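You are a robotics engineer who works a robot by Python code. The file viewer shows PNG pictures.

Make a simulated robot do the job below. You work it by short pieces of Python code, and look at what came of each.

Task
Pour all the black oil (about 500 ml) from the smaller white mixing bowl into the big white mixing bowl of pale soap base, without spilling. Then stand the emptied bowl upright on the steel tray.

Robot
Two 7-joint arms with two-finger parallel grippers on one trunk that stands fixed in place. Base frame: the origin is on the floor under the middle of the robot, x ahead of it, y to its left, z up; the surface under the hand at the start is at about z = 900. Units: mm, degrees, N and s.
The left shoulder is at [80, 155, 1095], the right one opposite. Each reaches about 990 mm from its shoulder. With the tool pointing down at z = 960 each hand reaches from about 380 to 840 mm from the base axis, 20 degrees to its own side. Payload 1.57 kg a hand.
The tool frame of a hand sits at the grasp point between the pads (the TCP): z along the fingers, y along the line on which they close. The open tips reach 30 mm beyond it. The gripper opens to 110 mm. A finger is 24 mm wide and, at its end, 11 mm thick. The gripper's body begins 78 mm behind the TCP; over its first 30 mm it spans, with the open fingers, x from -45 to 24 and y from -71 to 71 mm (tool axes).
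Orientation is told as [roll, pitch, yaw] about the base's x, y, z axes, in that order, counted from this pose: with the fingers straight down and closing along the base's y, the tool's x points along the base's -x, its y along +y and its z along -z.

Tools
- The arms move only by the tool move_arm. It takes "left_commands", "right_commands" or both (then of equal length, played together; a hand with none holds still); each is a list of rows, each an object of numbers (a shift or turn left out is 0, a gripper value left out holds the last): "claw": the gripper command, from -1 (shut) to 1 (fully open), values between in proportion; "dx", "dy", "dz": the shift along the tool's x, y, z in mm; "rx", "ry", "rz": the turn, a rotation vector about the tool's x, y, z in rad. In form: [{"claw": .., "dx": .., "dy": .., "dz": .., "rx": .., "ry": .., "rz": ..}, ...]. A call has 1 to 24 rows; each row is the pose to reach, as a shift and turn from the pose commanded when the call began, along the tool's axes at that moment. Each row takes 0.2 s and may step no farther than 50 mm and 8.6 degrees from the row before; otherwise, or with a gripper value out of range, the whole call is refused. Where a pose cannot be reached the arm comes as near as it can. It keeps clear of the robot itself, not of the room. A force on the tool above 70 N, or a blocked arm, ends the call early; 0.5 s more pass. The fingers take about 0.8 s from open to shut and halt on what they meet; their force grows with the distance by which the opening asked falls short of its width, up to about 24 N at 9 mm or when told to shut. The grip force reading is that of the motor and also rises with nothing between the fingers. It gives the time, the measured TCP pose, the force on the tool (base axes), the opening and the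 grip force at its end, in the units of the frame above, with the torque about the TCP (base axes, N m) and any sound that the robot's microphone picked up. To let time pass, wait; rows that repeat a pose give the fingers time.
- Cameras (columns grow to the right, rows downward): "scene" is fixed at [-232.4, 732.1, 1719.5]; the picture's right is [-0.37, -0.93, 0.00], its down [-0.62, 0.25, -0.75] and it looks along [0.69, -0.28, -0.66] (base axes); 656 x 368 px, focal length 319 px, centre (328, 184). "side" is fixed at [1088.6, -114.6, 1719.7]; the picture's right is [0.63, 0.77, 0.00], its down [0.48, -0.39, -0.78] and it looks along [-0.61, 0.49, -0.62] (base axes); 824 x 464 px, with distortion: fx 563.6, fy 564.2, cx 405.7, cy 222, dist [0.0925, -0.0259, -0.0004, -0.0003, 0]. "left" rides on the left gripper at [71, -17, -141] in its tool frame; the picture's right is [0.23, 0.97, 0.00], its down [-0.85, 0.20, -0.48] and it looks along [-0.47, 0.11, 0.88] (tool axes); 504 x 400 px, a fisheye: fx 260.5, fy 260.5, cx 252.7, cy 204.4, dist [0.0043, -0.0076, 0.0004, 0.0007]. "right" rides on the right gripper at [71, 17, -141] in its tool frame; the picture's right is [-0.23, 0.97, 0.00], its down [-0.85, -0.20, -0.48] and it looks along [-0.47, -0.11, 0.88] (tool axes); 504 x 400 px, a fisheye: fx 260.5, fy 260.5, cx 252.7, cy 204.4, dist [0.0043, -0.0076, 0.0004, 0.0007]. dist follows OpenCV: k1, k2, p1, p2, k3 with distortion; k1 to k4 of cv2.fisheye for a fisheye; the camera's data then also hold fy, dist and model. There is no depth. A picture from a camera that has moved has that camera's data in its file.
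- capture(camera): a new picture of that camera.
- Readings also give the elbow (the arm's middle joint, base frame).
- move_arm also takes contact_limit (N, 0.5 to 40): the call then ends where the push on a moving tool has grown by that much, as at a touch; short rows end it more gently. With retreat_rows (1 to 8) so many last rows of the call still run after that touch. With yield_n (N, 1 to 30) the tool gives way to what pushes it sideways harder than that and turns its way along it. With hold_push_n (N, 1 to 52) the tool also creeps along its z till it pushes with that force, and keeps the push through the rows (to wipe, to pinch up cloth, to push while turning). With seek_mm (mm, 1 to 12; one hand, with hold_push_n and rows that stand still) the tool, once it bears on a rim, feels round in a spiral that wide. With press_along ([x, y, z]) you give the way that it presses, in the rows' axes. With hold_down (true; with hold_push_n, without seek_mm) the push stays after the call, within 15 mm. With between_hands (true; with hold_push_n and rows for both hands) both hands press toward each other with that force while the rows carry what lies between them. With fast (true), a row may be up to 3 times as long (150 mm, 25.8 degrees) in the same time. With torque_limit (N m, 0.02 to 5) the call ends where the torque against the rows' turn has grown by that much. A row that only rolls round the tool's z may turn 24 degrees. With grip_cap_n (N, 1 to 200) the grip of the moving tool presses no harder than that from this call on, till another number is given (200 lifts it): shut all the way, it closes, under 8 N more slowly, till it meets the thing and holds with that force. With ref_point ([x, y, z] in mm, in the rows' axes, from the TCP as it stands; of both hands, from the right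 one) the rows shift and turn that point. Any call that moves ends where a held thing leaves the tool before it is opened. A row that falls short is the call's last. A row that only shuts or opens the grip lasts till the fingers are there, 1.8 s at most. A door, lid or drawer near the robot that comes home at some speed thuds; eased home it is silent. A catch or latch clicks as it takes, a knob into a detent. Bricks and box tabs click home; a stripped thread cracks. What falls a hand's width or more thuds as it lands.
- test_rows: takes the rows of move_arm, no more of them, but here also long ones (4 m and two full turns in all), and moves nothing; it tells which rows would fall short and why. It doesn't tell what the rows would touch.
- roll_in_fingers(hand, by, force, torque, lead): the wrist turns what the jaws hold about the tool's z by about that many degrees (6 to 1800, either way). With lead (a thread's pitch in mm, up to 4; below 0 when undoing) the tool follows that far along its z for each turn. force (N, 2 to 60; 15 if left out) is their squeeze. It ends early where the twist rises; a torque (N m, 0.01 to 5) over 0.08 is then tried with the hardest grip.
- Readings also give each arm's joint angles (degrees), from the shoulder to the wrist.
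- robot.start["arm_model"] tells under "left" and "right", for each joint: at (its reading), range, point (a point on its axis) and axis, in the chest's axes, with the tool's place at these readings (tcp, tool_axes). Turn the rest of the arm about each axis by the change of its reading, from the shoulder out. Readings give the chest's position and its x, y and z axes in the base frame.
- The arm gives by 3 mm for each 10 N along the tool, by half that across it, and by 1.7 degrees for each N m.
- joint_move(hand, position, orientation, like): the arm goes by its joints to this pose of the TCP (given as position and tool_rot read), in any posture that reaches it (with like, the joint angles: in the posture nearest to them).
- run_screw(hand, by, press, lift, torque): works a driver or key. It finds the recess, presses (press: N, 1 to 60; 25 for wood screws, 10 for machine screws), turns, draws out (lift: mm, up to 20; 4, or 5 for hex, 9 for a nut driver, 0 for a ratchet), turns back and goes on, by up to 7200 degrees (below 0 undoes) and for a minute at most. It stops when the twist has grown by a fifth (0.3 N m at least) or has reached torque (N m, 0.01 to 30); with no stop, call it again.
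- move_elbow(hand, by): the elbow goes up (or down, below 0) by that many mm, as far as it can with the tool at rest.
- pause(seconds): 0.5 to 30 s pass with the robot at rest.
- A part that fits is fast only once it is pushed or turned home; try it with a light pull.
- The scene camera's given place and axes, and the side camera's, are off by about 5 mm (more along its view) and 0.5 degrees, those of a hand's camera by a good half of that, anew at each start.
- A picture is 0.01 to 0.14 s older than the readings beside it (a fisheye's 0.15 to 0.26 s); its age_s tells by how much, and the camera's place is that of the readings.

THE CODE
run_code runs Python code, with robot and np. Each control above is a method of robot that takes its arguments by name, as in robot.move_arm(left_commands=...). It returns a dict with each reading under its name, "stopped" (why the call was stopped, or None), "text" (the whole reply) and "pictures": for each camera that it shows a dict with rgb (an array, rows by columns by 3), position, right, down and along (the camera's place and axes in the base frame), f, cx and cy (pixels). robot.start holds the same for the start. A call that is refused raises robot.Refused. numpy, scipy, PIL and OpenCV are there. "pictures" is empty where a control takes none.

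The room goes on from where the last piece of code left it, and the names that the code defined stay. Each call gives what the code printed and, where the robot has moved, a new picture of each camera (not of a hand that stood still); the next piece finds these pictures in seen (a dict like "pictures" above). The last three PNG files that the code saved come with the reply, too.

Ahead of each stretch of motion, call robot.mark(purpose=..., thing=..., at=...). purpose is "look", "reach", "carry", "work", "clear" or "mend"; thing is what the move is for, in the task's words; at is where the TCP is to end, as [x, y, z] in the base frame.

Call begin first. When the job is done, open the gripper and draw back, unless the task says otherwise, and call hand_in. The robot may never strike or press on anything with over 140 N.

Request:
begin()

```text
The code runs in /workdir/runs/start0.
time: 0.0
left_position: [301.8, 415.6, 1369.2]
left_tool_rot: [-0.1, 0.0, 0.0]
left_force: [0.1, 0.1, -0.1]
left_moment: [0.02, -0.03, 0.0]
left_gripper_width: 109.8
left_grasp_force: 0.0
left_joint angles: [28.2, -10.5, -7.6, 79.5, -9.1, 105.2, -38.6]
left_elbow: [46.5, 205.2, 1484.6]
right_position: [510.2, 63.4, 1265.1]
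right_tool_rot: [0.0, 0.2, 0.0]
right_force: [1.4, -0.5, 0.1]
right_moment: [0.03, -0.04, 0.03]
right_gripper_width: 110.1
right_grasp_force: 0.0
right_joint angles: [-33.4, 18.4, 0.0, 75.5, -7.7, 91.0, 33.6]
right_elbow: [212.9, -126.8, 1463.0]
chest position: [82.6, 1.1, 1094.4]
chest axes: [[1.0, 0.0, -0.0022], [0.0, 1.0, -0.0009], [0.0022, 0.0009, 1.0]]
at 0 s; pictures: scene, right, left, side
```

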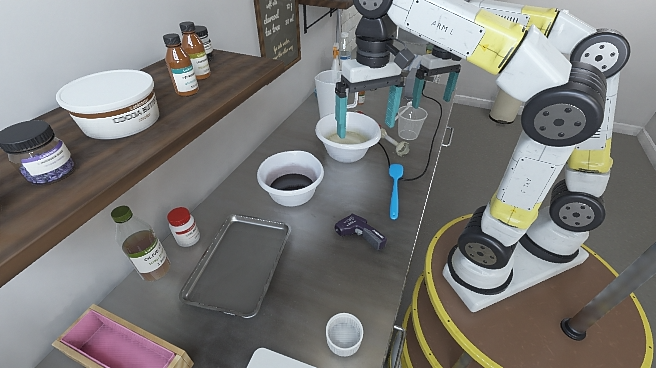

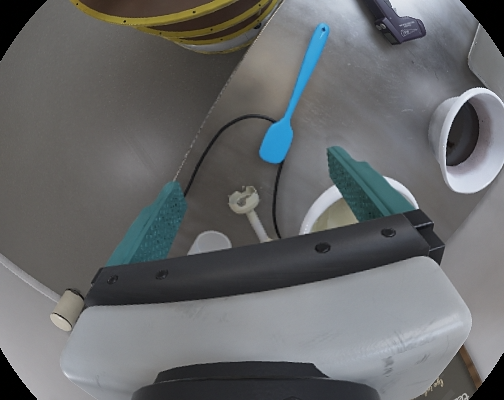

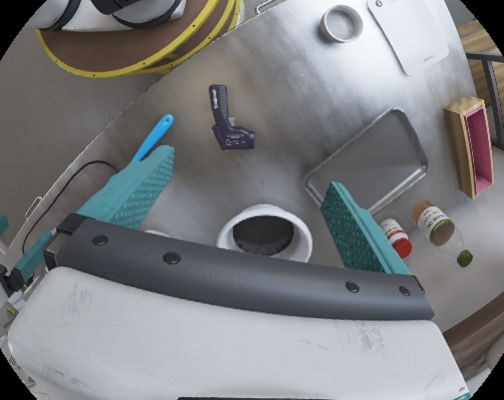

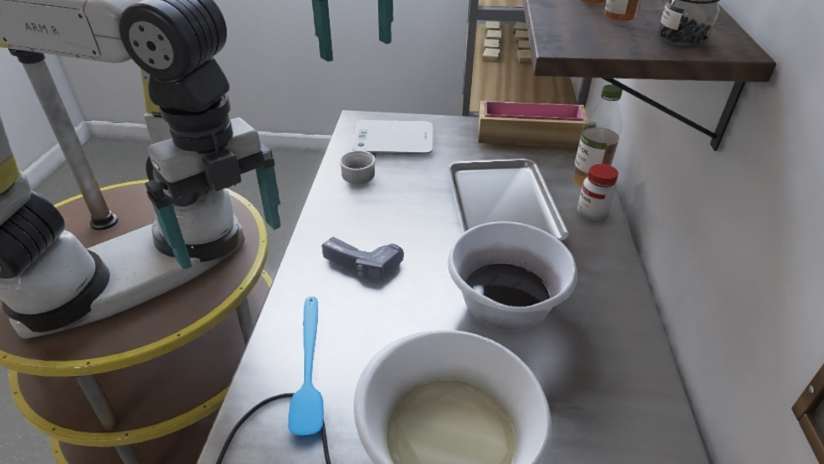

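```python
import cv2, json
from PIL import Image
S=robot.start
print(S.keys())
P=S['pictures']
for k,v in P.items():
    print(k,{a:(b if a!='rgb' else b.shape) for a,b in v.items()})
print(S['arm_model'])
def save(name,rgb,box=None,s=2):
    im=Image.fromarray(rgb)
    if box: im=im.crop(box)
    im=im.resize((int(im.width*s),int(im.height*s)),Image.BICUBIC); im.save(name)
save('a.png',P['scene']['rgb'],(160,60,460,330),4)
save('b.png',P['side']['rgb'],(320,130,660,464),3)
save('c.png',P['left']['rgb'],None,2.5)
```

```text
dict_keys(['stopped', 'text', 'time', 'left_position', 'left_tool_rot', 'left_force', 'left_moment', 'left_gripper_width', 'left_grasp_force', 'left_joint angles', 'left_elbow', 'right_position', 'right_tool_rot', 'right_force', 'right_moment', 'right_gripper_width', 'right_grasp_force', 'right_joint angles', 'right_elbow', 'chest position', 'chest axes', 'pictures', 'arm_model'])
scene {'position': array([-232.4,  732.1, 1719.5]), 'right': array([-0.3712, -0.9286,  0.    ]), 'down': array([-0.6161,  0.2463, -0.7481]), 'along': array([ 0.6947, -0.2777, -0.6635]), 'f': 318.8, 'cx': 328.0, 'cy': 184.0, 'age_s': 0.103, 'rgb': (368, 656, 3)}
right {'position': array([ 438. ,   80.3, 1404.3]), 'right': array([2.281e-01, 9.737e-01, 3.000e-04]), 'down': array([ 0.8549, -0.2003,  0.4786]), 'along': array([ 0.466 , -0.1089, -0.878 ]), 'f': 260.5, 'cx': 252.7, 'cy': 204.4, 'fy': 260.5, 'dist': array([ 0.0043, -0.0076,  0.0004,  0.0007]), 'model': 'fisheye', 'age_s': 0.211, 'rgb': (400, 504, 3)}
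left {'position': array([ 231.4,  397.7, 1509.1]), 'right': array([-2.270e-01,  9.739e-01, -6.000e-04]), 'down': array([0.8555, 0.1998, 0.4775]), 'along': array([ 0.4652,  0.1079, -0.8786]), 'f': 260.5, 'cx': 252.7, 'cy': 204.4, 'fy': 260.5, 'dist': array([ 0.0043, -0.0076,  0.0004,  0.0007]), 'model': 'fisheye', 'age_s': 0.233, 'rgb': (400, 504, 3)}
side {'position': array([1088.6, -114.6, 1719.7]), 'right': array([0.6321, 0.7749, 0.    ]), 'down': array([ 0.4829, -0.3939, -0.7821]), 'along': array([-0.606 ,  0.4944, -0.6232]), 'f': 563.6, 'cx': 405.7, 'cy': 222.0, 'fy': 564.2, 'dist': array([ 0.0925, -0.0259, -0.0004, -0.0003,  0.    ]), 'model': 'radial', 'age_s': 0.068, 'rgb': (464, 824, 3)}
{'left': {'at': [28.25, -10.45, -7.61, 79.48, -9.08, 105.24, -38.64], 'range': [[-129.0, 129.0], [-84.0, 118.0], [-147.0, 147.0], [2.0, 147.0], [-164.0, 164.0], [-115.0, 115.0], [-172.0, 172.0]], 'point': [[-2.1, 130.3, -147.7], [-2.4, 154.1, 0.4], [-21.5, 162.4, 116.2], [-35.3, 205.0, 389.8], [36.7, 270.5, 456.1], [214.8, 412.9, 519.0], [215.0, 413.0, 449.0]], 'axis': [[-0.0022, 0.1585, 0.9874], [-0.473, 0.8698, -0.1406], [0.162, -0.071, -0.9842], [-0.5835, 0.7974, -0.1536], [-0.7528, -0.6021, -0.2659], [-0.6243, 0.7812, -0.0015], [-0.0034, -0.0008, 1.0]], 'slides': [False, False, False, False, False, False, False], 'tcp': [215.6, 413.1, 276.0], 'tool_axes': [[-1.0, 0.0001, -0.0034], [0.0001, 1.0, 0.0008], [0.0034, 0.0008, -1.0]]}, 'right': {'at': [-33.35, 18.43, 0.02, 75.53, -7.69, 91.05, 33.55], 'range': [[-129.0, 129.0], [-84.0, 118.0], [-147.0, 147.0], [2.0, 147.0], [-164.0, 164.0], [-115.0, 115.0], [-172.0, 172.0]], 'point': [[-2.1, -131.9, -147.9], [-2.4, -155.9, 0.2], [28.4, -153.6, 113.7], [130.8, -126.5, 369.9], [225.7, -69.7, 410.5], [422.7, 61.1, 415.6], [423.0, 61.1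, 345.6]], 'axis': [[0.0022, 0.1602, -0.9871], [-0.5501, 0.8245, 0.1326], [0.2619, 0.0196, 0.9649], [-0.5503, 0.8243, 0.1326], [0.8331, 0.5527, 0.0217], [-0.5528, 0.8333, -0.0012], [0.0035, 0.0009, -1.0]], 'slides': [False, False, False, False, False, False, False], 'tcp': [423.6, 61.3, 172.6], 'tool_axes': [[-1.0, -0.0001, -0.0035], [-0.0001, 1.0, 0.0009], [0.0035, 0.0009, -1.0]]}}
at 0 s; pictures: a.png, b.png, c.png
```

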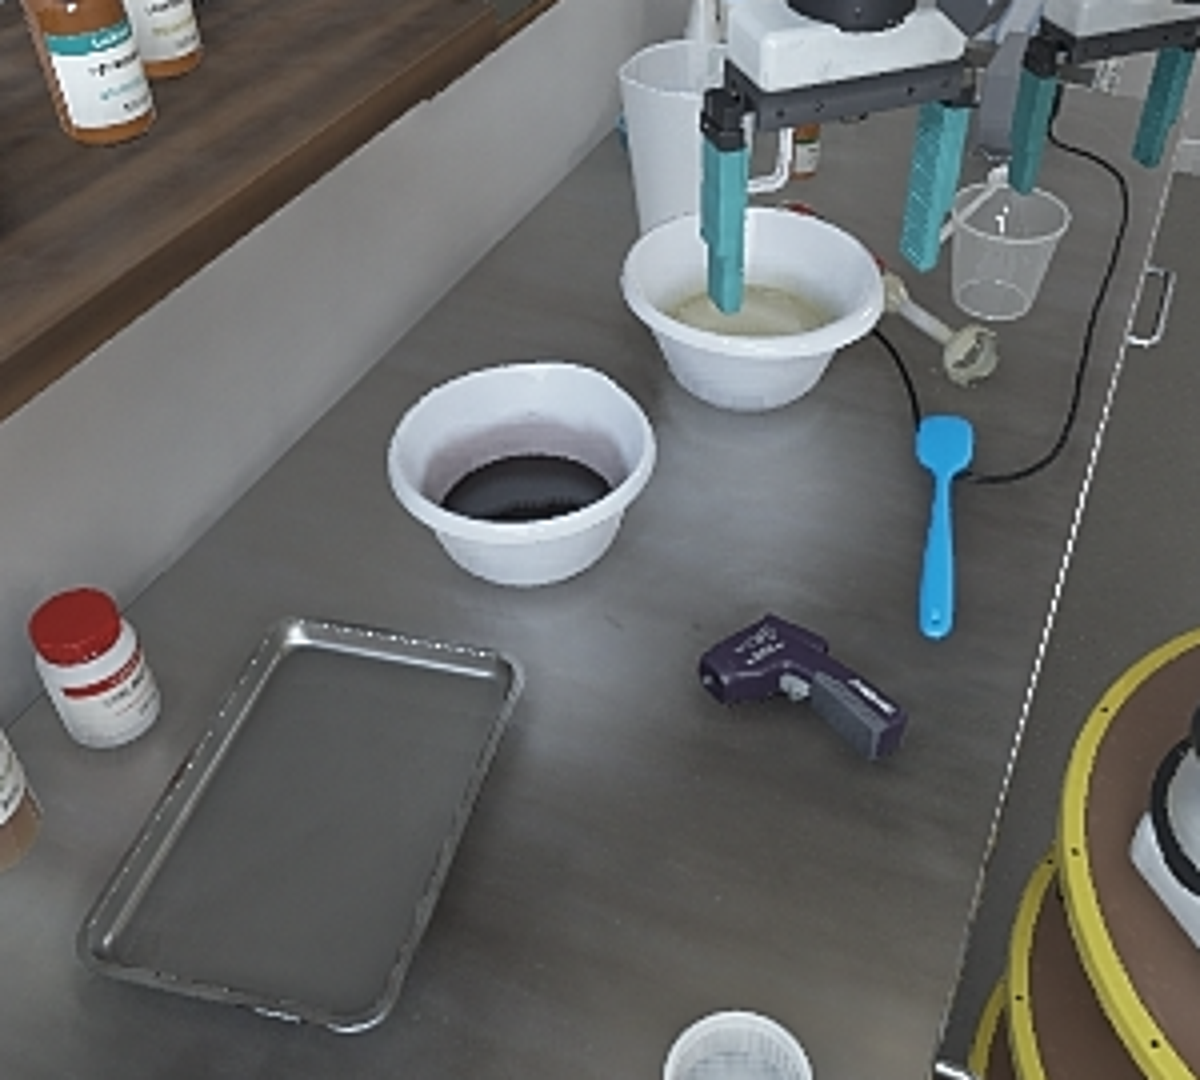

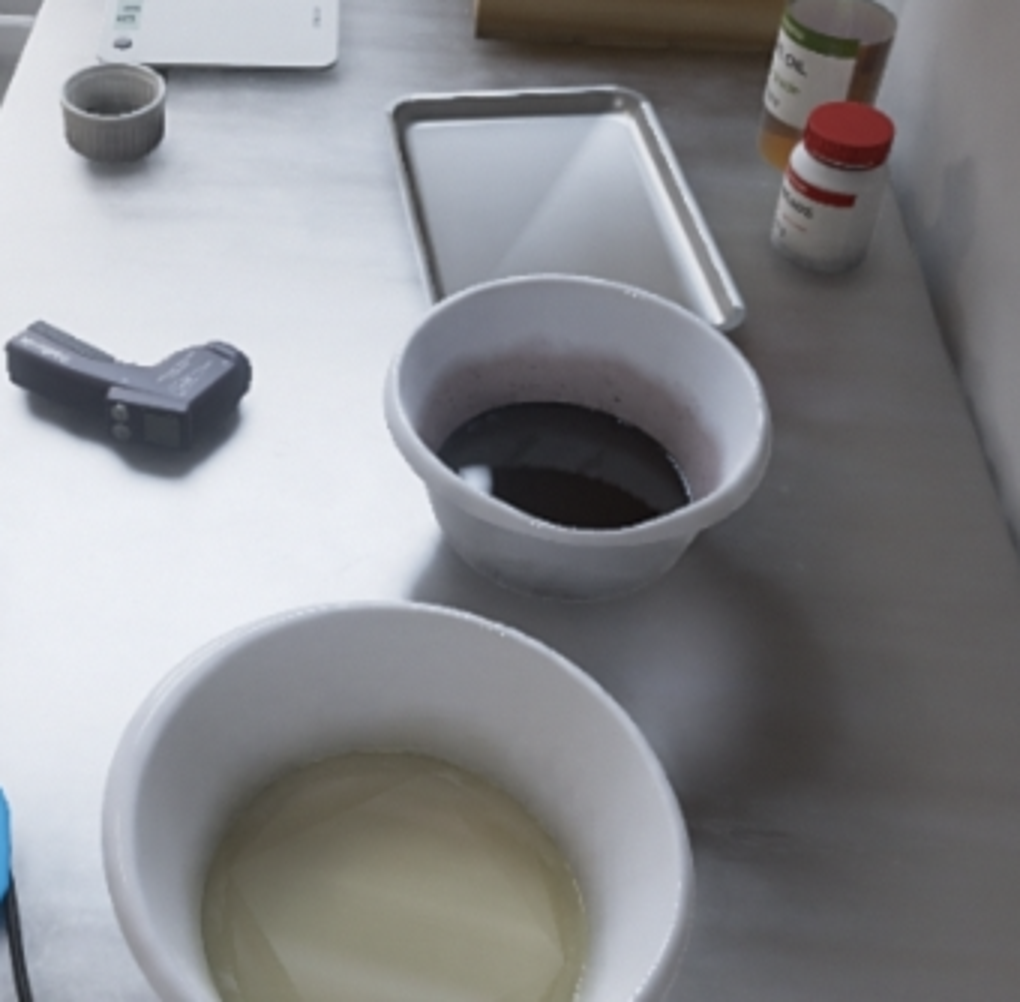

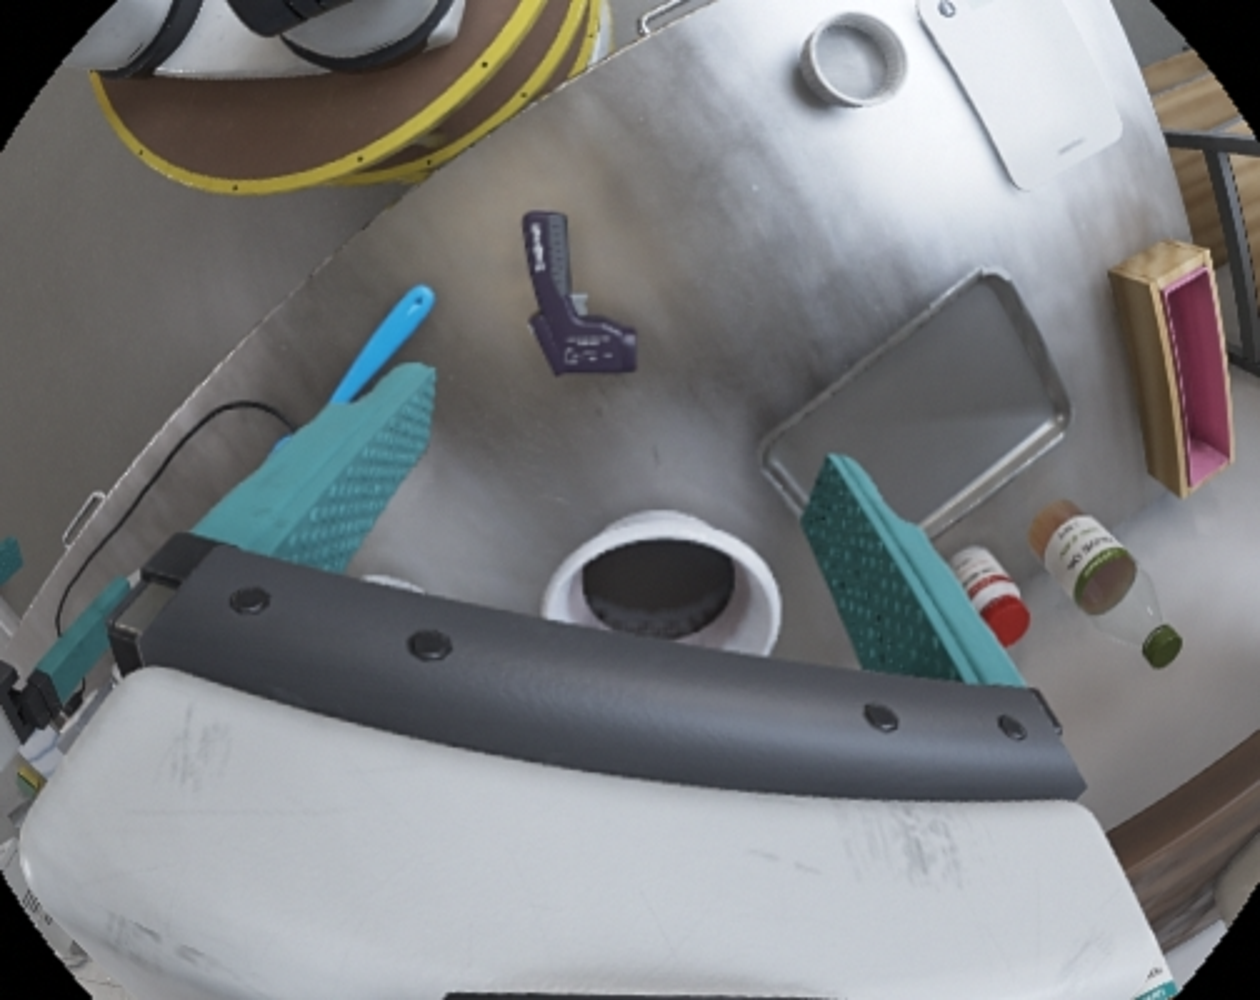

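```python
def proj(c,X):
    X=np.atleast_2d(np.array(X,float))-c['position']
    R=np.array([c['right'],c['down'],c['along']]); Xc=X@R.T
    K=np.array([[c['f'],0,c['cx']],[0,c.get('fy',c['f']),c['cy']],[0,0,1.]])
    if c.get('model')=='fisheye':
        r=np.hypot(Xc[:,0],Xc[:,1]); th=np.arctan2(r,Xc[:,2]); k=c['dist']
        td=th*(1+k[0]*th**2+k[1]*th**4+k[2]*th**6+k[3]*th**8)
        return np.c_[K[0,0]*td*Xc[:,0]/r+K[0,2],K[1,1]*td*Xc[:,1]/r+K[1,2]]
    d=c.get('dist',np.zeros(5))
    return cv2.projectPoints(Xc.reshape(-1,1,3),np.zeros(3),np.zeros(3),K,np.array(d,float))[0].reshape(-1,2)
def ray(c,uv):
    uv=np.atleast_2d(np.array(uv,float))
    K=np.array([[c['f'],0,c['cx']],[0,c.get('fy',c['f']),c['cy']],[0,0,1.]])
    if c.get('model')=='fisheye':
        n=cv2.fisheye.undistortPoints(uv.reshape(-1,1,2),K,np.array(c['dist'],float)).reshape(-1,2)
    else:
        n=cv2.undistortPoints(uv.reshape(-1,1,2),K,np.array(c.get('dist',np.zeros(5)),float)).reshape(-1,2)
    d=np.c_[n,np.ones(len(n))]@np.array([c['right'],c['down'],c['along']])
    return d/np.linalg.norm(d,axis=1)[:,None]
def onz(c,uv,z):
    d=ray(c,uv); t=(z-c['position'][2])/d[:,2]; return c['position']+d*t[:,None]
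def tri(*obs):
    A=np.zeros((3,3));b=np.zeros(3)
    for c,uv in obs:
        d=ray(c,uv)[0]; M=np.eye(3)-np.outer(d,d); A+=M; b+=M@c['position']
    X=np.linalg.solve(A,b)
    return X.round(1),[ (proj(c,X)[0]-uv).round(1) for c,uv in obs]
def avg(cam,n=6):
    ps=[robot.capture(camera=cam)['pictures'][cam] for i in range(n)]
    c=dict(ps[-1]); c['rgb']=np.mean([p['rgb'].astype(float) for p in ps],0).round().astype(np.uint8); return c
A={k:avg(k) for k in ['scene','side','left','right']}
save('a.png',A['scene']['rgb'],(245,135,345,215),10)
save('b.png',A['side']['rgb'],(435,210,595,340),7)
save('c.png',A['right']['rgb'],(404,75,504,205),8)
```

```text
at 0 s; pictures: a.png, b.png, c.png
```

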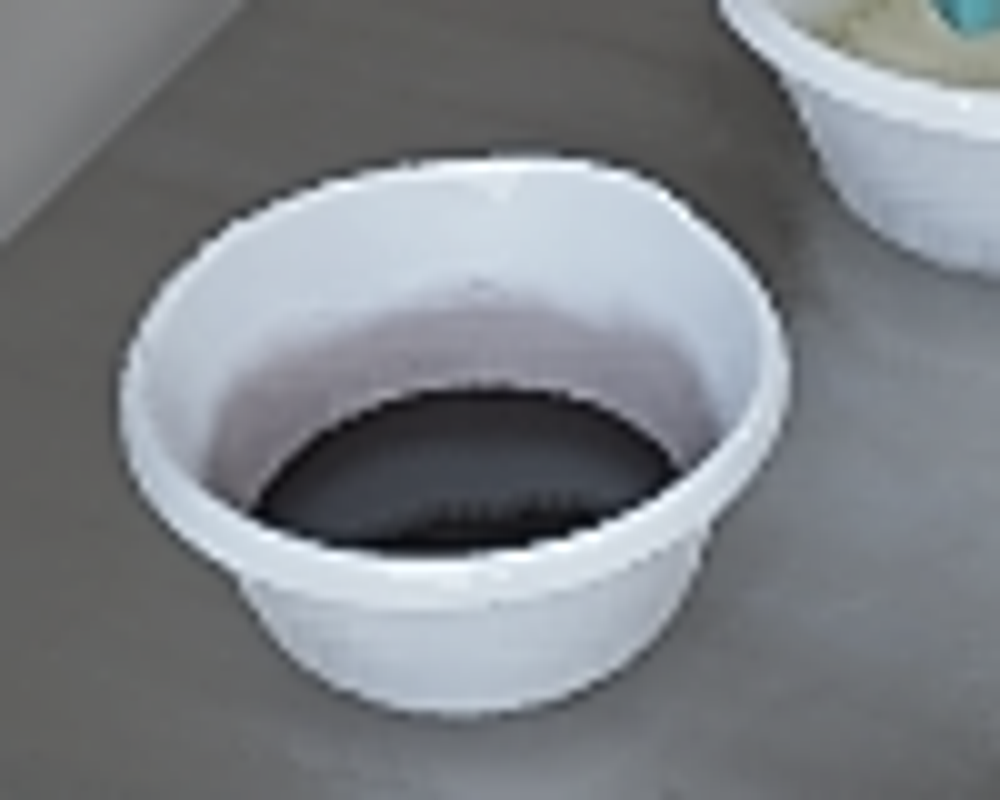

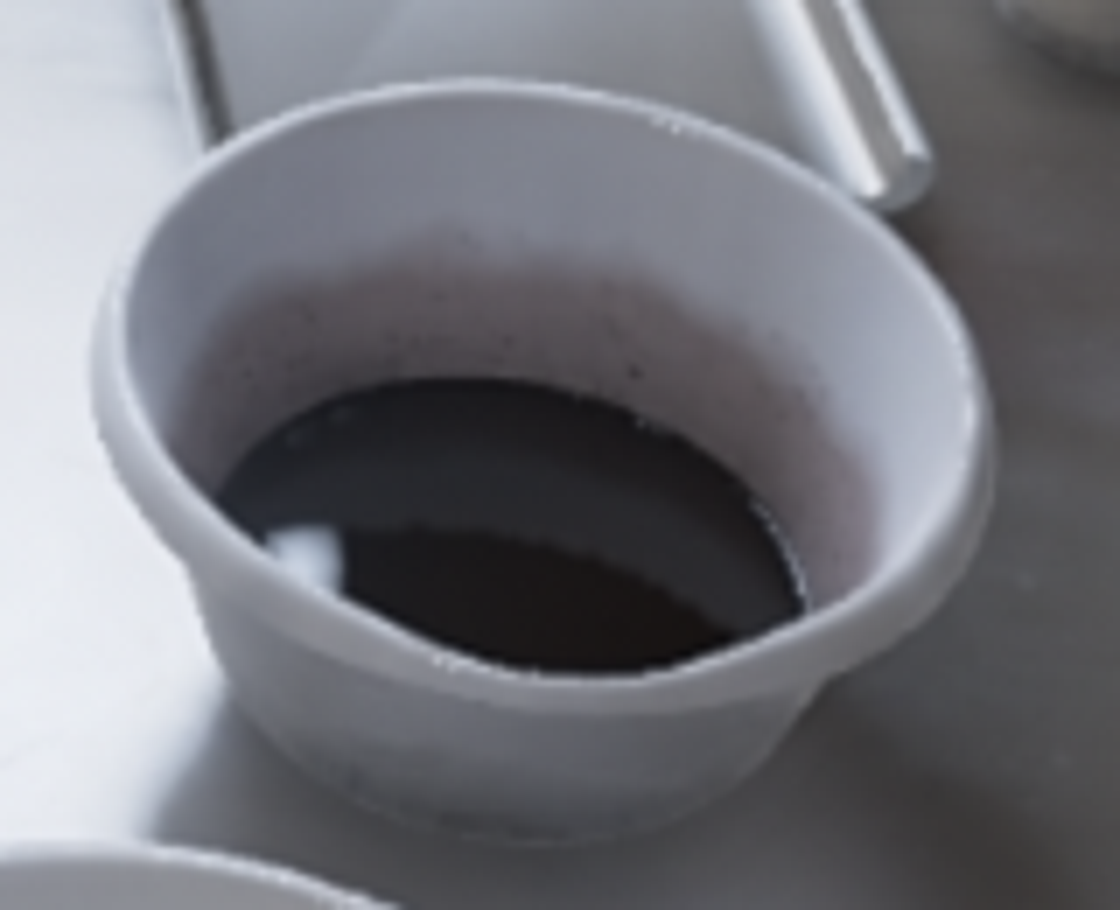

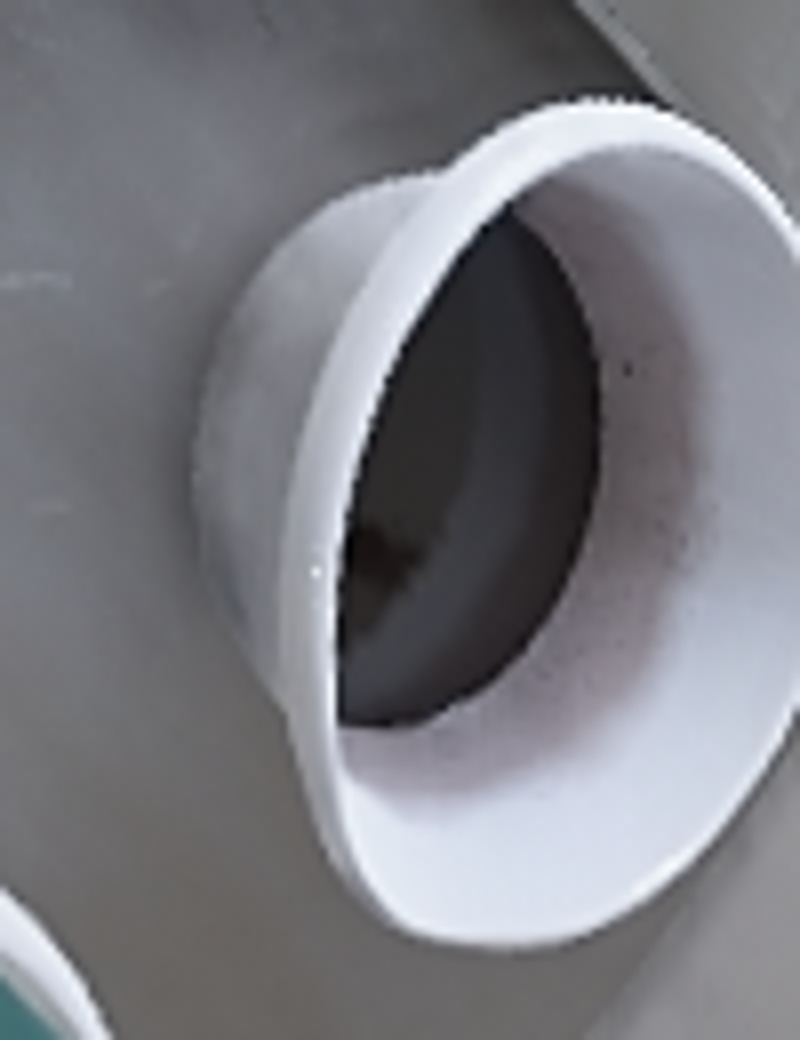

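```python
from scipy.optimize import least_squares
def un(pts,box,s): return np.array(pts,float)/s+np.array(box[:2])-0.5
obs={'side':un([(122,330),(150,240),(220,160),(330,105),(480,85),(620,105),(760,155),(880,235),(955,330),(975,410),(950,500),(250,540),(170,450)],(435,210),7),
'scene':un([(140,400),(170,300),(270,210),(720,250),(765,350),(740,430),(660,500),(540,552),(420,562),(300,540),(200,485)],(245,135),10),
'right':un([(340,560),(370,420),(430,290),(520,190),(640,135),(730,185),(790,250),(790,720),(700,850)],(404,75),8)}
def fitc(obs,x0,cams=A,fixz=None):
    def res(p):
        z=p[2] if fixz is None else fixz
        return np.concatenate([np.linalg.norm(onz(cams[k],v,z)[:,:2]-p[:2],axis=1)-p[3] for k,v in obs.items()])
    r=least_squares(res,x0); return r.x.round(1),r.fun.round(1)
print(fitc(obs,[560,550,1010,95]))
for k in obs: print(k,fitc({k:obs[k]},[560,550,1010,95],fixz=1010))
oil={'side':un([(220,490),(300,415),(400,380),(500,378),(620,410),(740,485),(805,600)],(435,210),7),
'scene':un([(255,510),(330,430),(480,388),(600,405),(680,470)],(245,135),10),
'right':un([(515,205),(580,300),(600,420),(585,560),(510,670),(390,728)],(404,75),8),
'left':un([(583,575),(600,615),(660,638),(715,620),(735,575)],(0,0),2.5)}
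print('oil',fitc(oil,[560,550,950,70]))
save('a.png',A['scene']['rgb'],(300,95,400,175),10)
save('b.png',A['side']['rgb'],(340,314,570,464),5)
save('c.png',A['left']['rgb'],(205,195,325,275),9)
```

```text
(array([ 617.2,  525.6, 1016.3,  109.2]), array([  3.4,   2.9,   4.3,   5.6,   4.7,   1.2,  -1. ,  -2. ,  -1.8,
        -2.2,  -3.6,   0.1,  -0.2,   8.6,   9.1,  12. ,  -6.8, -10. ,
        -9.8,  -9.5,  -4.9,  -3.2,  -1.3,   1.9,   7.5,   8.1,   7.2,
         4.4,   3.4,  -4.7,  -6.9,  -9.1,  -7.6]))
side (array([ 608.7,  531.4, 1010. ,  110.1]), array([ 0.6, -0.8,  0.2,  1.6,  1.4, -1. , -1.8, -1. ,  0.6,  1.1,  0.3,
        0.3, -1.5]))
scene (array([ 632.5,  530.8, 1006.2,  110.1]), array([ 0.6, -1. ,  2.4, -1.6, -0.8,  0.6,  0.1,  2.2,  0.8, -1.3, -2.2]))
right (array([618.3, 523.3, 990.1, 109.8]), array([-0.8,  0.1,  0.3, -0.2,  2.7, -1.8, -1. ,  1. , -0.2]))
oil (array([616. , 522.1, 931.1,  82.3]), array([  1.5,   2.1,   3.3,   3. ,   1. ,   0.4,  -0.8,  14. ,  12.4,
         5.2,  -1.3, -10.2,   0.9,  -3.8,  -7.2,  -2.4,  -4.1,  -2.1,
         6.3,   0.2,  -7. ,  -5.8,  -5.6]))
at 0 s; pictures: a.png, b.png, c.png
```

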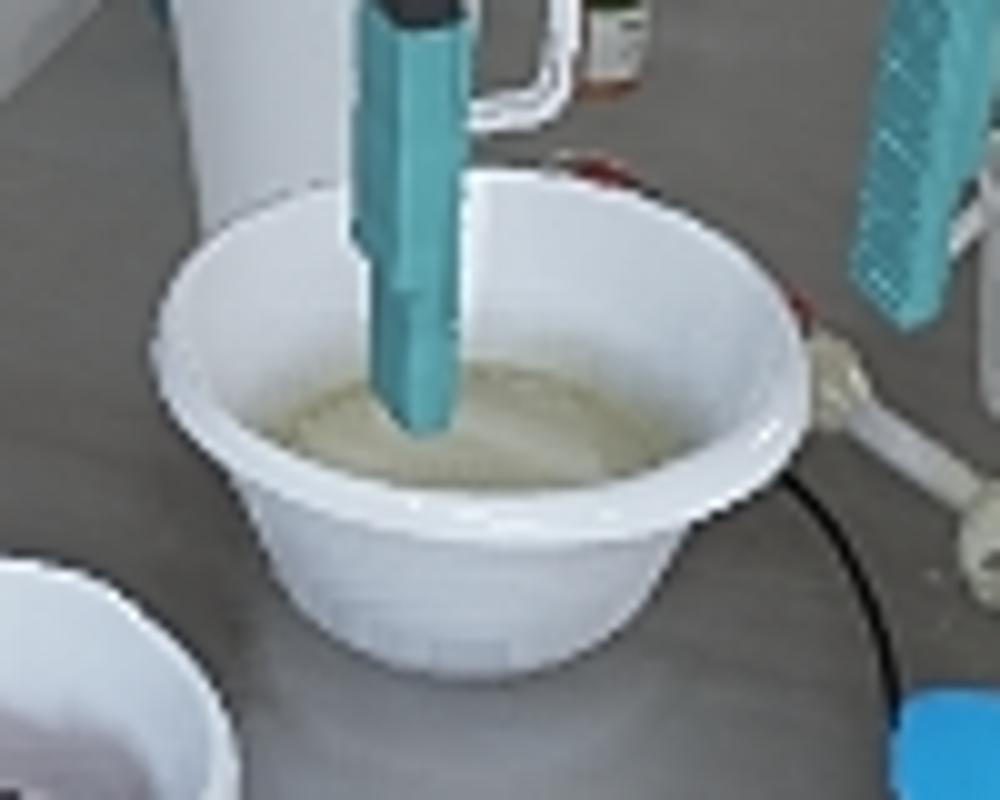

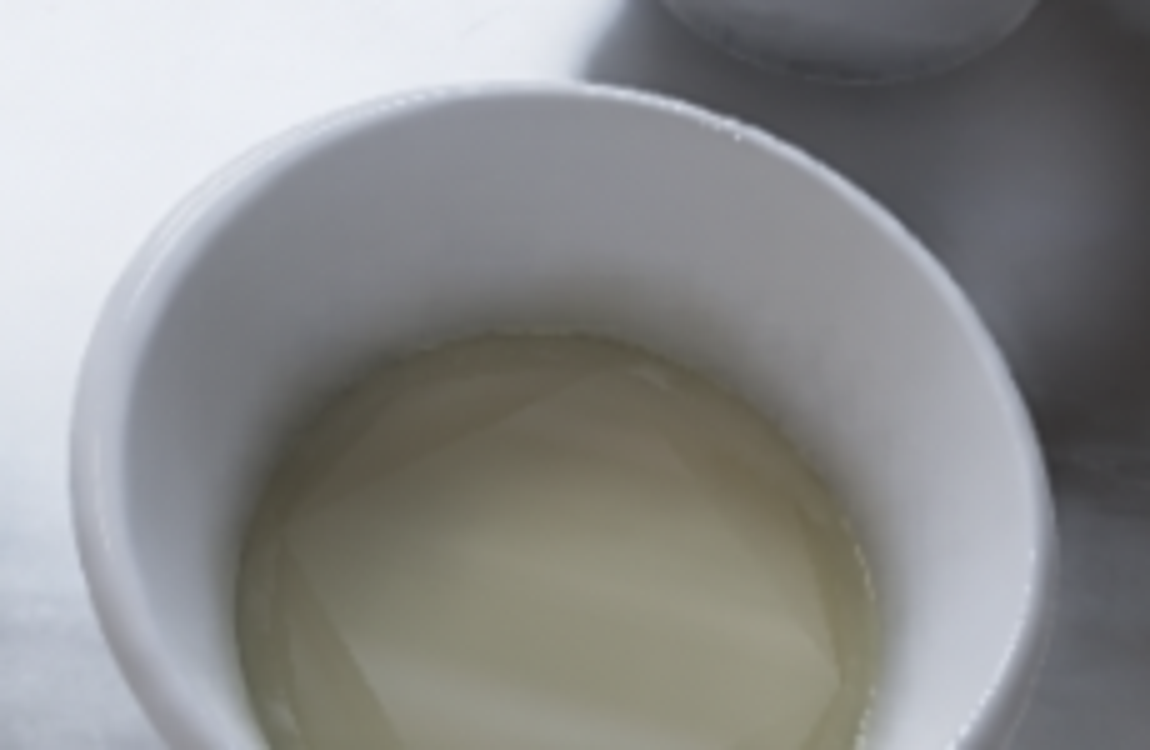

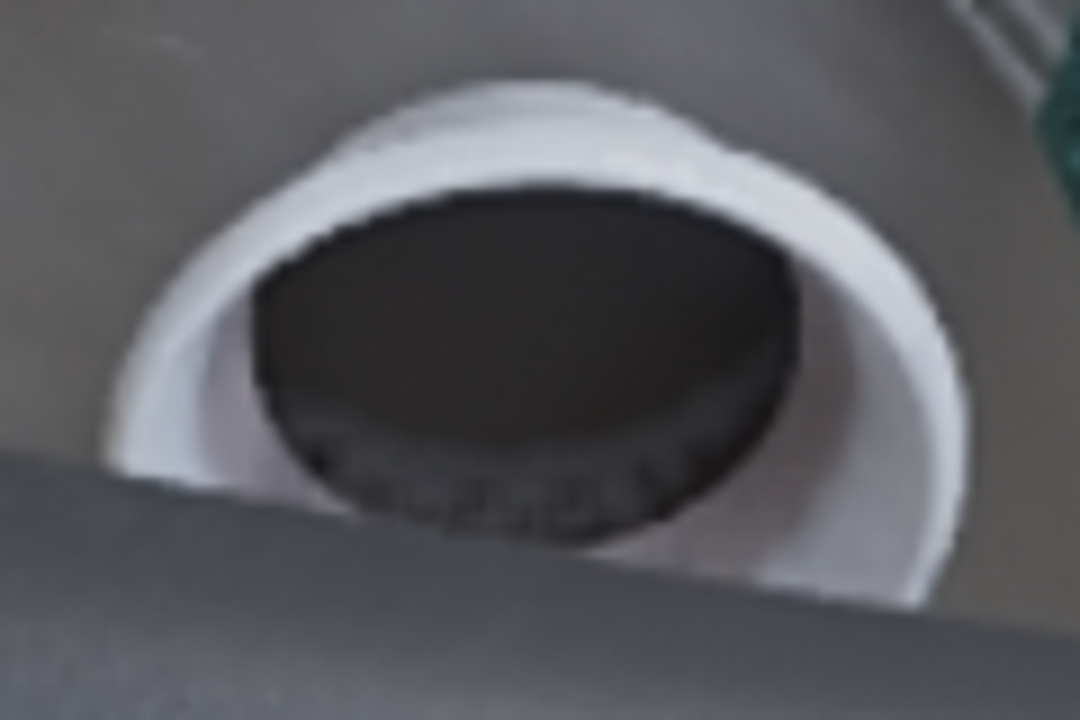

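```python
from PIL import ImageDraw
def mont(name,c,cs,h=20,s=7,ncol=4):
    W=2*h*s; n=len(cs); im=Image.new('RGB',(W*ncol,W*((n+ncol-1)//ncol)))
    for i,(u,v) in enumerate(cs):
        t=Image.fromarray(c['rgb']).crop((u-h,v-h,u+h,v+h)).resize((W,W),Image.BICUBIC)
        d=ImageDraw.Draw(t)
        for a in range(-h,h,5):
            for b in range(-h,h,5):
                x=(a+h+.5)*s;y=(b+h+.5)*s
                d.ellipse((x-1,y-1,x+1,y+1) if (a,b)!=(0,0) else (x-2,y-2,x+2,y+2),fill=(255,255,0) if (a,b)!=(0,0) else (0,255,0))
        d.text((3,3),f'{u},{v}',fill=(255,0,0))
        im.paste(t,((i%ncol)*W,(i//ncol)*W))
    im.save(name)
mont('a.png',A['scene'],[(394,214),(178,215),(121,212),(344,330),(341,134),(390,124),(415,104),(447,98),(232,216),(288,226),(250,314),(183,298),(352,222),(380,243),(252,355),(448,136)])
mont('b.png',A['side'],[(311,301),(603,172),(611,89),(357,160),(326,55),(385,38),(274,223),(185,262),(565,236),(452,164),(532,161),(431,150),(385,262),(330,247),(306,412),(355,150)])
mont('c.png',A['left'],[(169,118),(403,248),(465,259),(342,24),(370,212),(305,183),(395,108),(427,167),(235,140),(218,90),(408,74),(34,207)])
```

```text
at 0 s; pictures: a.png, b.png, c.png
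```

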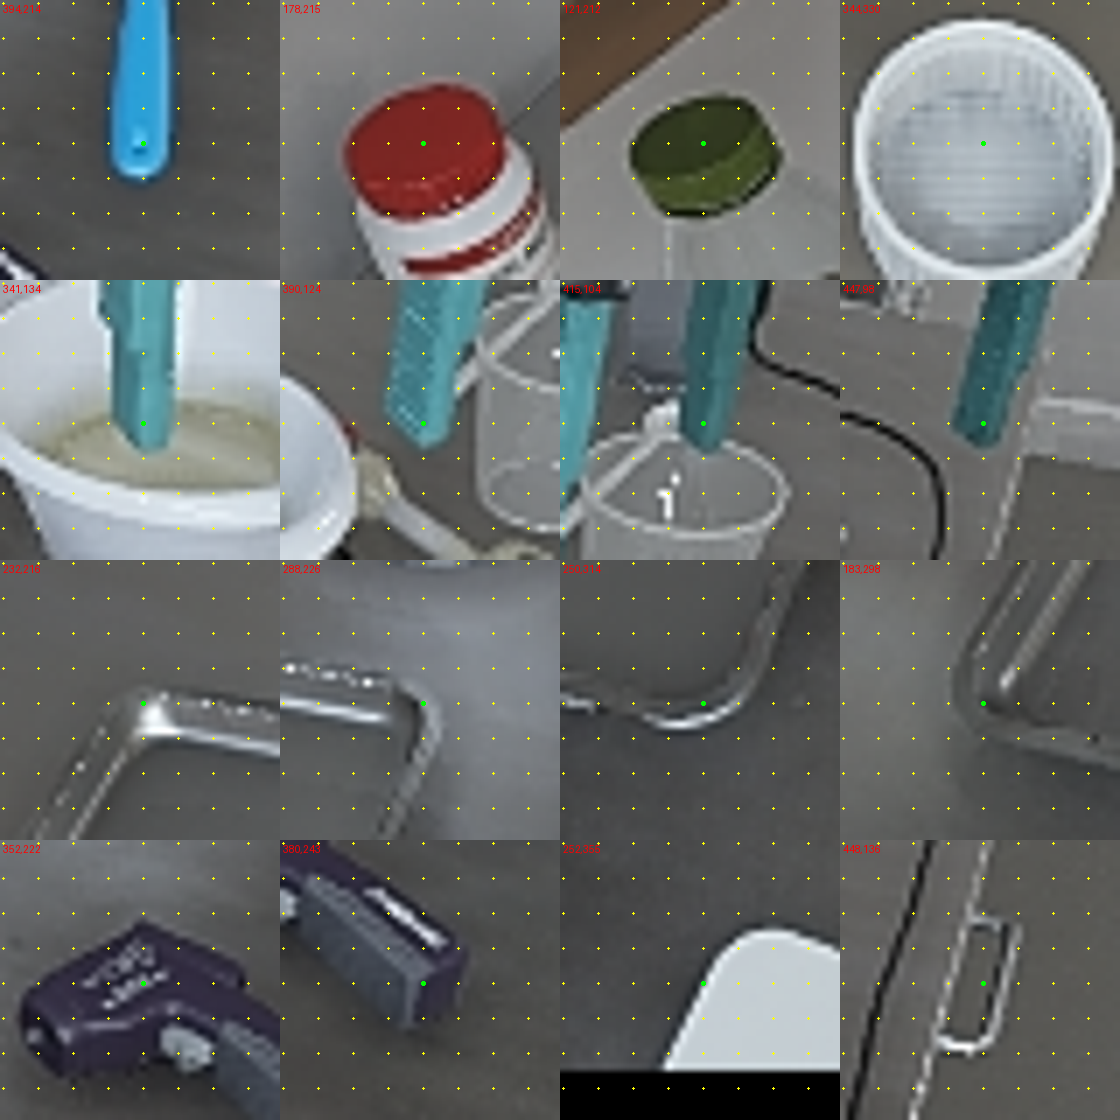

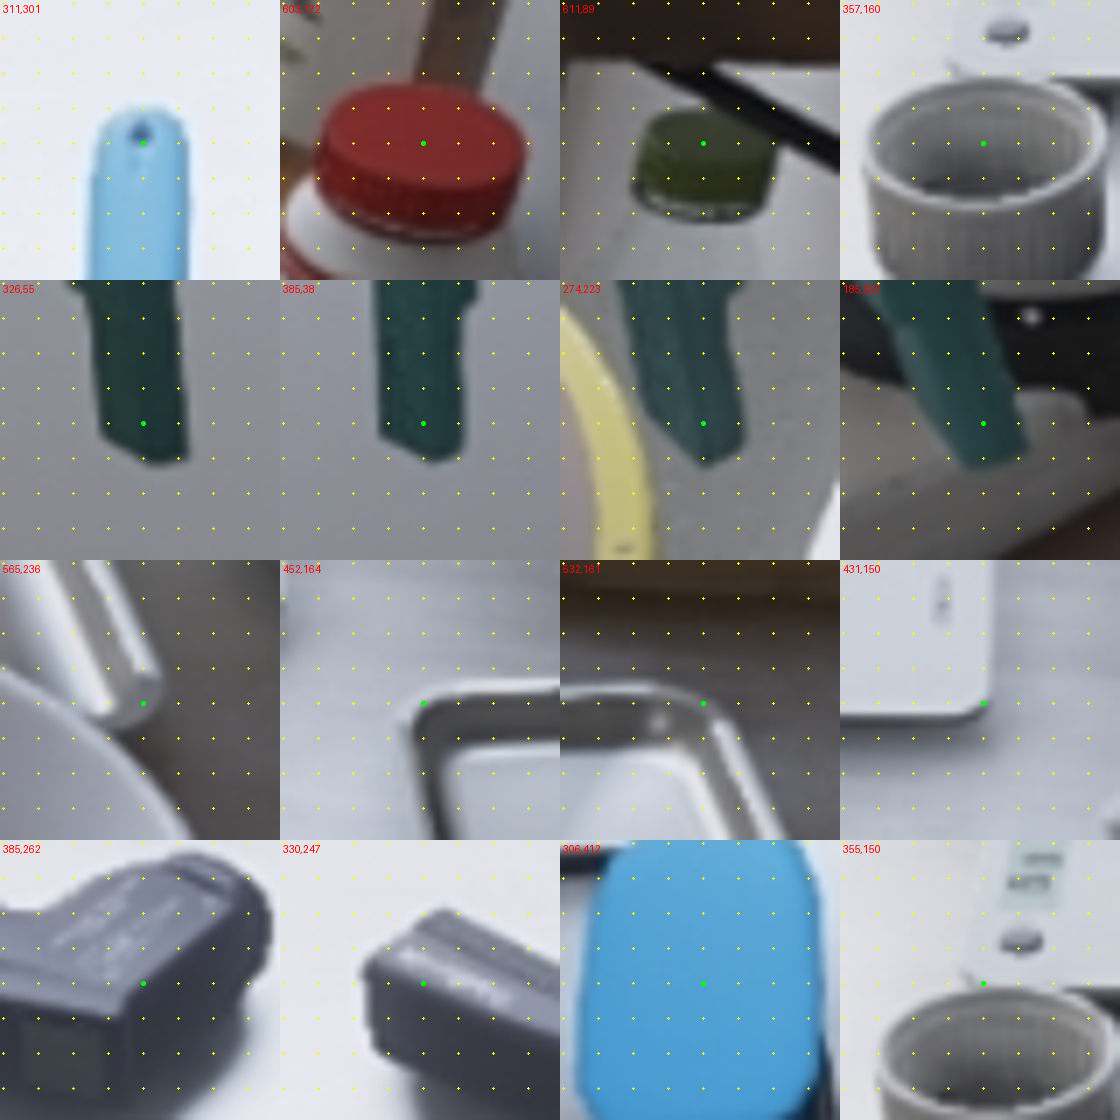

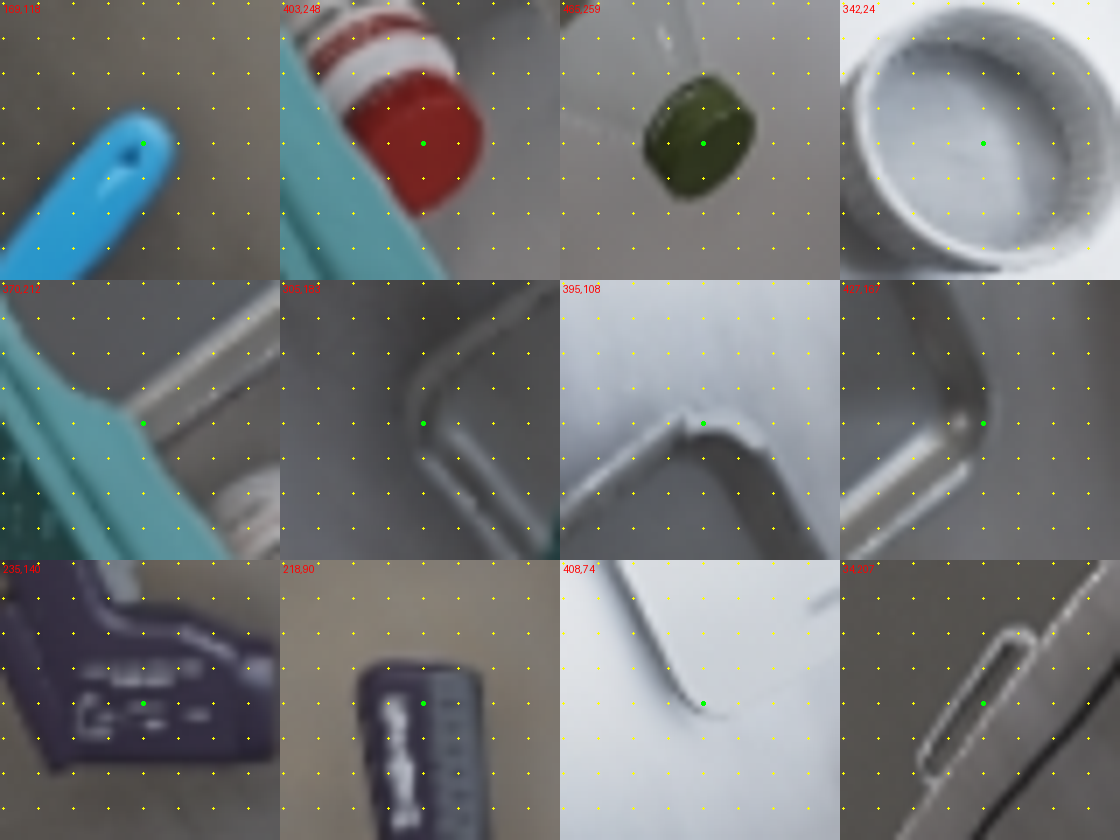

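```python
from scipy.spatial.transform import Rotation as Rot
mont('a.png',A['right'],[(324,29),(408,28),(277,141),(243,198)])
feat={'hole':{'scene':(393.5,215),'side':(310.6,299.5),'left':(167.1,119.7),'right':(324.3,28.8)},
'red':{'scene':(177.7,214.3),'side':(603,171),'left':(404.3,249.5)},
'green':{'scene':(120,210.8),'side':(612.2,88.3),'left':(465.6,260)},
'ram':{'scene':(344,330.7),'side':(357.4,159.8),'left':(343,23.2)},
'th':{'scene':(351.8,213.6),'side':(381.6,266.5),'left':(223,149.3)},
'logo':{'scene':(377.4,233.8),'side':(333.5,246.3),'left':(214.6,98.4)},
'scale':{'scene':(258,348.3),'side':(430.5,150.3),'left':(409,75.5)},
'trayA':{'scene':(250.7,315.7),'side':(451.5,163.5),'left':(396.5,107.5)},
'trayB':{'scene':(180.7,298.5),'side':(531.5,160.3),'left':(427.3,167.5)},
}
L=np.array(S['left_position']);Rr=np.array(S['right_position'])
known=[('scene',L+[0,60.5,-30],(340.7,135.3)),('scene',L+[0,-60.5,-30],(388.8,125)),('scene',Rr+[0,60.5,-30],(414.7,106.3)),('scene',Rr+[0,-60.5,-30],(445.8,100)),
('side',L+[0,-60.5,-30],(326.3,58.6)),('side',L+[0,60.5,-30],(384.6,41.6)),('side',Rr+[0,60.5,-30],(273.3,225.2)),('side',Rr+[0,-60.5,-30],(184.7,264))]
for k,X,uv in known: print(k,proj(A[k],X).round(1),uv)
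names=['scene','side','left','right']
def adj(c,p):
    c=dict(c); R=Rot.from_rotvec(np.radians(p[3:6])).as_matrix()
    c['position']=c['position']+p[:3]
    for a in ['right','down','along']: c[a]=R@c[a]
    return c
big={'side':un([(110,470),(140,320),(230,200),(360,115),(520,90),(700,120),(850,195),(970,340),(1035,500),(1015,630),(955,735),(120,610),(190,730)],(340,314),5),
'scene':un([(175,340),(220,250),(320,195),(500,178),(650,210),(760,285),(790,370),(740,450),(620,495),(480,502),(330,475),(230,420)],(300,95),10)}
obs['left']=un([(150,400),(250,265),(400,190),(560,170),(720,205),(860,300),(940,450),(915,580)],(205,195),9)
fn=list(feat)
X0=np.concatenate([np.zeros(24)]+[tri(*[(A[k],np.array(v)) for k,v in feat[f].items()])[0] for f in fn]+[[617,525,1015,109],[931,82],[730,240,1040,130]])
def res(p):
    C={k:adj(A[k],p[6*i:6*i+6]) for i,k in enumerate(names)}
    r=[]
    for i,k in enumerate(names):
        s=1 if i<2 else .6
        r+=list(p[6*i:6*i+3]/(5*s))+list(p[6*i+3:6*i+6]/(.4*s))
    for j,f in enumerate(fn):
        for k,v in feat[f].items(): r+=list((proj(C[k],p[24+3*j:27+3*j])[0]-v)/.6)
    for k,X,uv in known: r+=list((proj(C[k],X)[0]-uv)/.8)
    q=p[-10:]
    for k,v in obs.items(): r+=list((np.linalg.norm(onz(C[k],v,q[2])[:,:2]-q[:2],axis=1)-q[3])/2.5)
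    for k,v in oil.items(): r+=list((np.linalg.norm(onz(C[k],v,q[4])[:,:2]-q[:2],axis=1)-q[5])/2.5)
    for k,v in big.items(): r+=list((np.linalg.norm(onz(C[k],v,q[8])[:,:2]-q[6:8],axis=1)-q[9])/2.5)
    return np.array(r)
r=least_squares(res,X0); p=r.x
np.set_printoptions(suppress=True,precision=2,linewidth=160)
print(p[:24].reshape(4,6)); print(dict(zip(fn,p[24:-10].reshape(-1,3)))); print(p[-10:]); print(r.fun.round(1))
CP={k:p[6*i:6*i+6] for i,k in enumerate(names)}
C={k:adj(A[k],CP[k]) for k in names}
```

```text
scene [[346.1 134.6]] (340.7, 135.3)
scene [[394.5 123.8]] (388.8, 125)
scene [[419.6 106.4]] (414.7, 106.3)
scene [[451.1  99.8]] (445.8, 100)
side [[325.5  61.1]] (326.3, 58.6)
side [[383.3  43.7]] (384.6, 41.6)
side [[272.8 226.2]] (273.3, 225.2)
side [[184.9 265. ]] (184.7, 264)
[[-1.55 -2.7   5.18 -0.37  0.39 -0.47]
 [-4.52  3.28 -1.69 -0.13 -0.22  0.16]
 [ 1.34  3.4  -0.34  0.03 -0.03 -0.09]
 [-0.4  -2.05  3.84  0.   -0.04  0.14]]
{'hole': array([373.97, 227.13, 910.3 ]), 'red': array([ 538.53,  896.08, 1014.78]), 'green': array([ 456.13,  992.5 , 1150.13]), 'ram': array([ 63.88, 558.55, 943.02]), 'th': array([411.22, 372.68, 938.04]), 'logo': array([300.46, 332.38, 938.76]), 'scale': array([112.56, 762.82, 917.36]), 'trayA': array([200.06, 759.97, 916.91]), 'trayB': array([319.4 , 927.84, 917.87])}
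[ 614.51  518.4  1018.34  108.42  932.48   81.9   770.36  224.64 1032.41  125.06]
[-0.3 -0.5  1.  -0.9  1.  -1.2 -0.9  0.7 -0.3 -0.3 -0.5  0.4  0.4  1.1 -0.1  0.1 -0.1 -0.4 -0.1 -0.7  1.3  0.  -0.2  0.6  0.3 -0.3  0.2 -0.4  0.9  0.5 -1.
  0.1 -1.   0.6  0.2 -1.3 -2.6 -0.4  0.3  0.1  0.4 -0.4 -0.2 -0.4 -0.1 -0.3 -0.2  0.4  0.4 -0.3 -0.4 -0.2  0.   0.  -0.2 -0.3  1.4  0.   1.2  0.  -0.2 -0.3
 -0.5  0.2 -0.1 -0.7 -1.   0.2  0.8 -0.7  0.3  1.2  1.9 -0.7 -1.3 -1.  -1.6  1.2  0.7  0.1  0.3 -0.1  0.2 -0.5 -0.3  0.6 -0.2  0.4  0.3 -0.   0.2 -0.6 -0.2
 -0.2 -0.1 -0.  -0.1 -0.5 -0.   0.6  0.7 -0.2 -0.4 -0.1  0.4  0.5 -0.  -0.6 -1.2  0.7 -0.1  1.  -0.4 -0.4 -0.1 -0.4  0.5  0.2 -0.4 -0.5  0.3  0.6  0.5  0.
  0.9 -1.2 -1.   0.  -0.1  0.4  0.7  0.5  0.3 -0.4 -0.7  0.2 -0.2  0.  -0.1  0.2  0.1 -0.5 -0.3 -0.2  0.3  0.1  0.1  0.7  0.1  1.  -0.  -0.8  1.2  0.1 -0.3
  0.1 -1.  -1.2  0.5 -0.  -0.6 -0.2 -0.1  0.9  0.1 -0.2  0.5 -0.3  1.3  0.4 -0.5  1.   0.8  0.3 -0.3  0.5 -0.3 -0.7 -1.3 -0.2  1.3  0.4 -1.  -0.8 -0.9]
at 0 s; pictures: a.png
```

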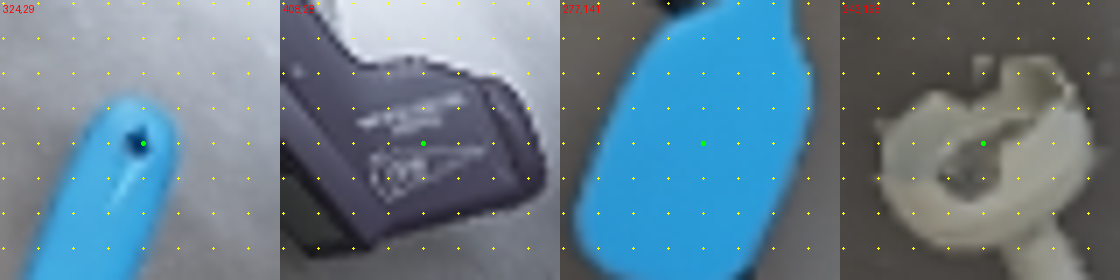

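```python
feat['hole']['right']=(323,28.8); feat['th']['right']=(400.7,42.3)
r=least_squares(res,X0); p=r.x; print(p[-10:])
CP={k:p[6*i:6*i+6] for i,k in enumerate(names)}
C={k:adj(A[k],CP[k]) for k in names}
def top(c,z,x0,x1,y0,y1,mm=1.,grid=50):
    xs=np.arange(x0,x1,mm); ys=np.arange(y1,y0,-mm); X,Y=np.meshgrid(xs,ys)
    uv=proj(c,np.c_[X.ravel(),Y.ravel(),np.full(X.size,z)]).astype(np.float32)
    im=cv2.remap(c['rgb'],uv[:,0].reshape(X.shape),uv[:,1].reshape(X.shape),cv2.INTER_CUBIC)
    for x in np.arange(np.ceil(x0/grid)*grid,x1,grid):
        cv2.putText(im,str(int(x)),(int((x-x0)/mm),12),0,.35,(255,0,0))
        for y in np.arange(np.ceil(y0/grid)*grid,y1,grid):
            cv2.circle(im,(int((x-x0)/mm),int((y1-y)/mm)),1,(255,0,0),-1)
            cv2.putText(im,str(int(y)),(0,int((y1-y)/mm)),0,.35,(255,0,0))
    return im
B=p[-10:-7].copy(); BB=p[-4:-1].copy()
ims=[]
for k in names:
    im=top(C[k],B[2],B[0]-150,B[0]+150,B[1]-150,B[1]+150,.5)[:600,:600].copy()
    cv2.circle(im,(300,300),217,(0,255,0),1); ims.append(im)
Image.fromarray(np.vstack([np.hstack(ims[:2]),np.hstack(ims[2:])])).save('a.png')
Image.fromarray(top(C['scene'],900,-100,1500,-400,1300,1.5,100)).save('b.png')
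Image.fromarray(top(C['side'],900,-100,1500,-400,1300,1.5,100)).save('c.png')
```

```text
[ 614.59  518.5  1018.43  108.36  932.62   81.88  770.59  224.67 1032.48  125.1 ]
at 0 s; pictures: a.png, b.png, c.png
```

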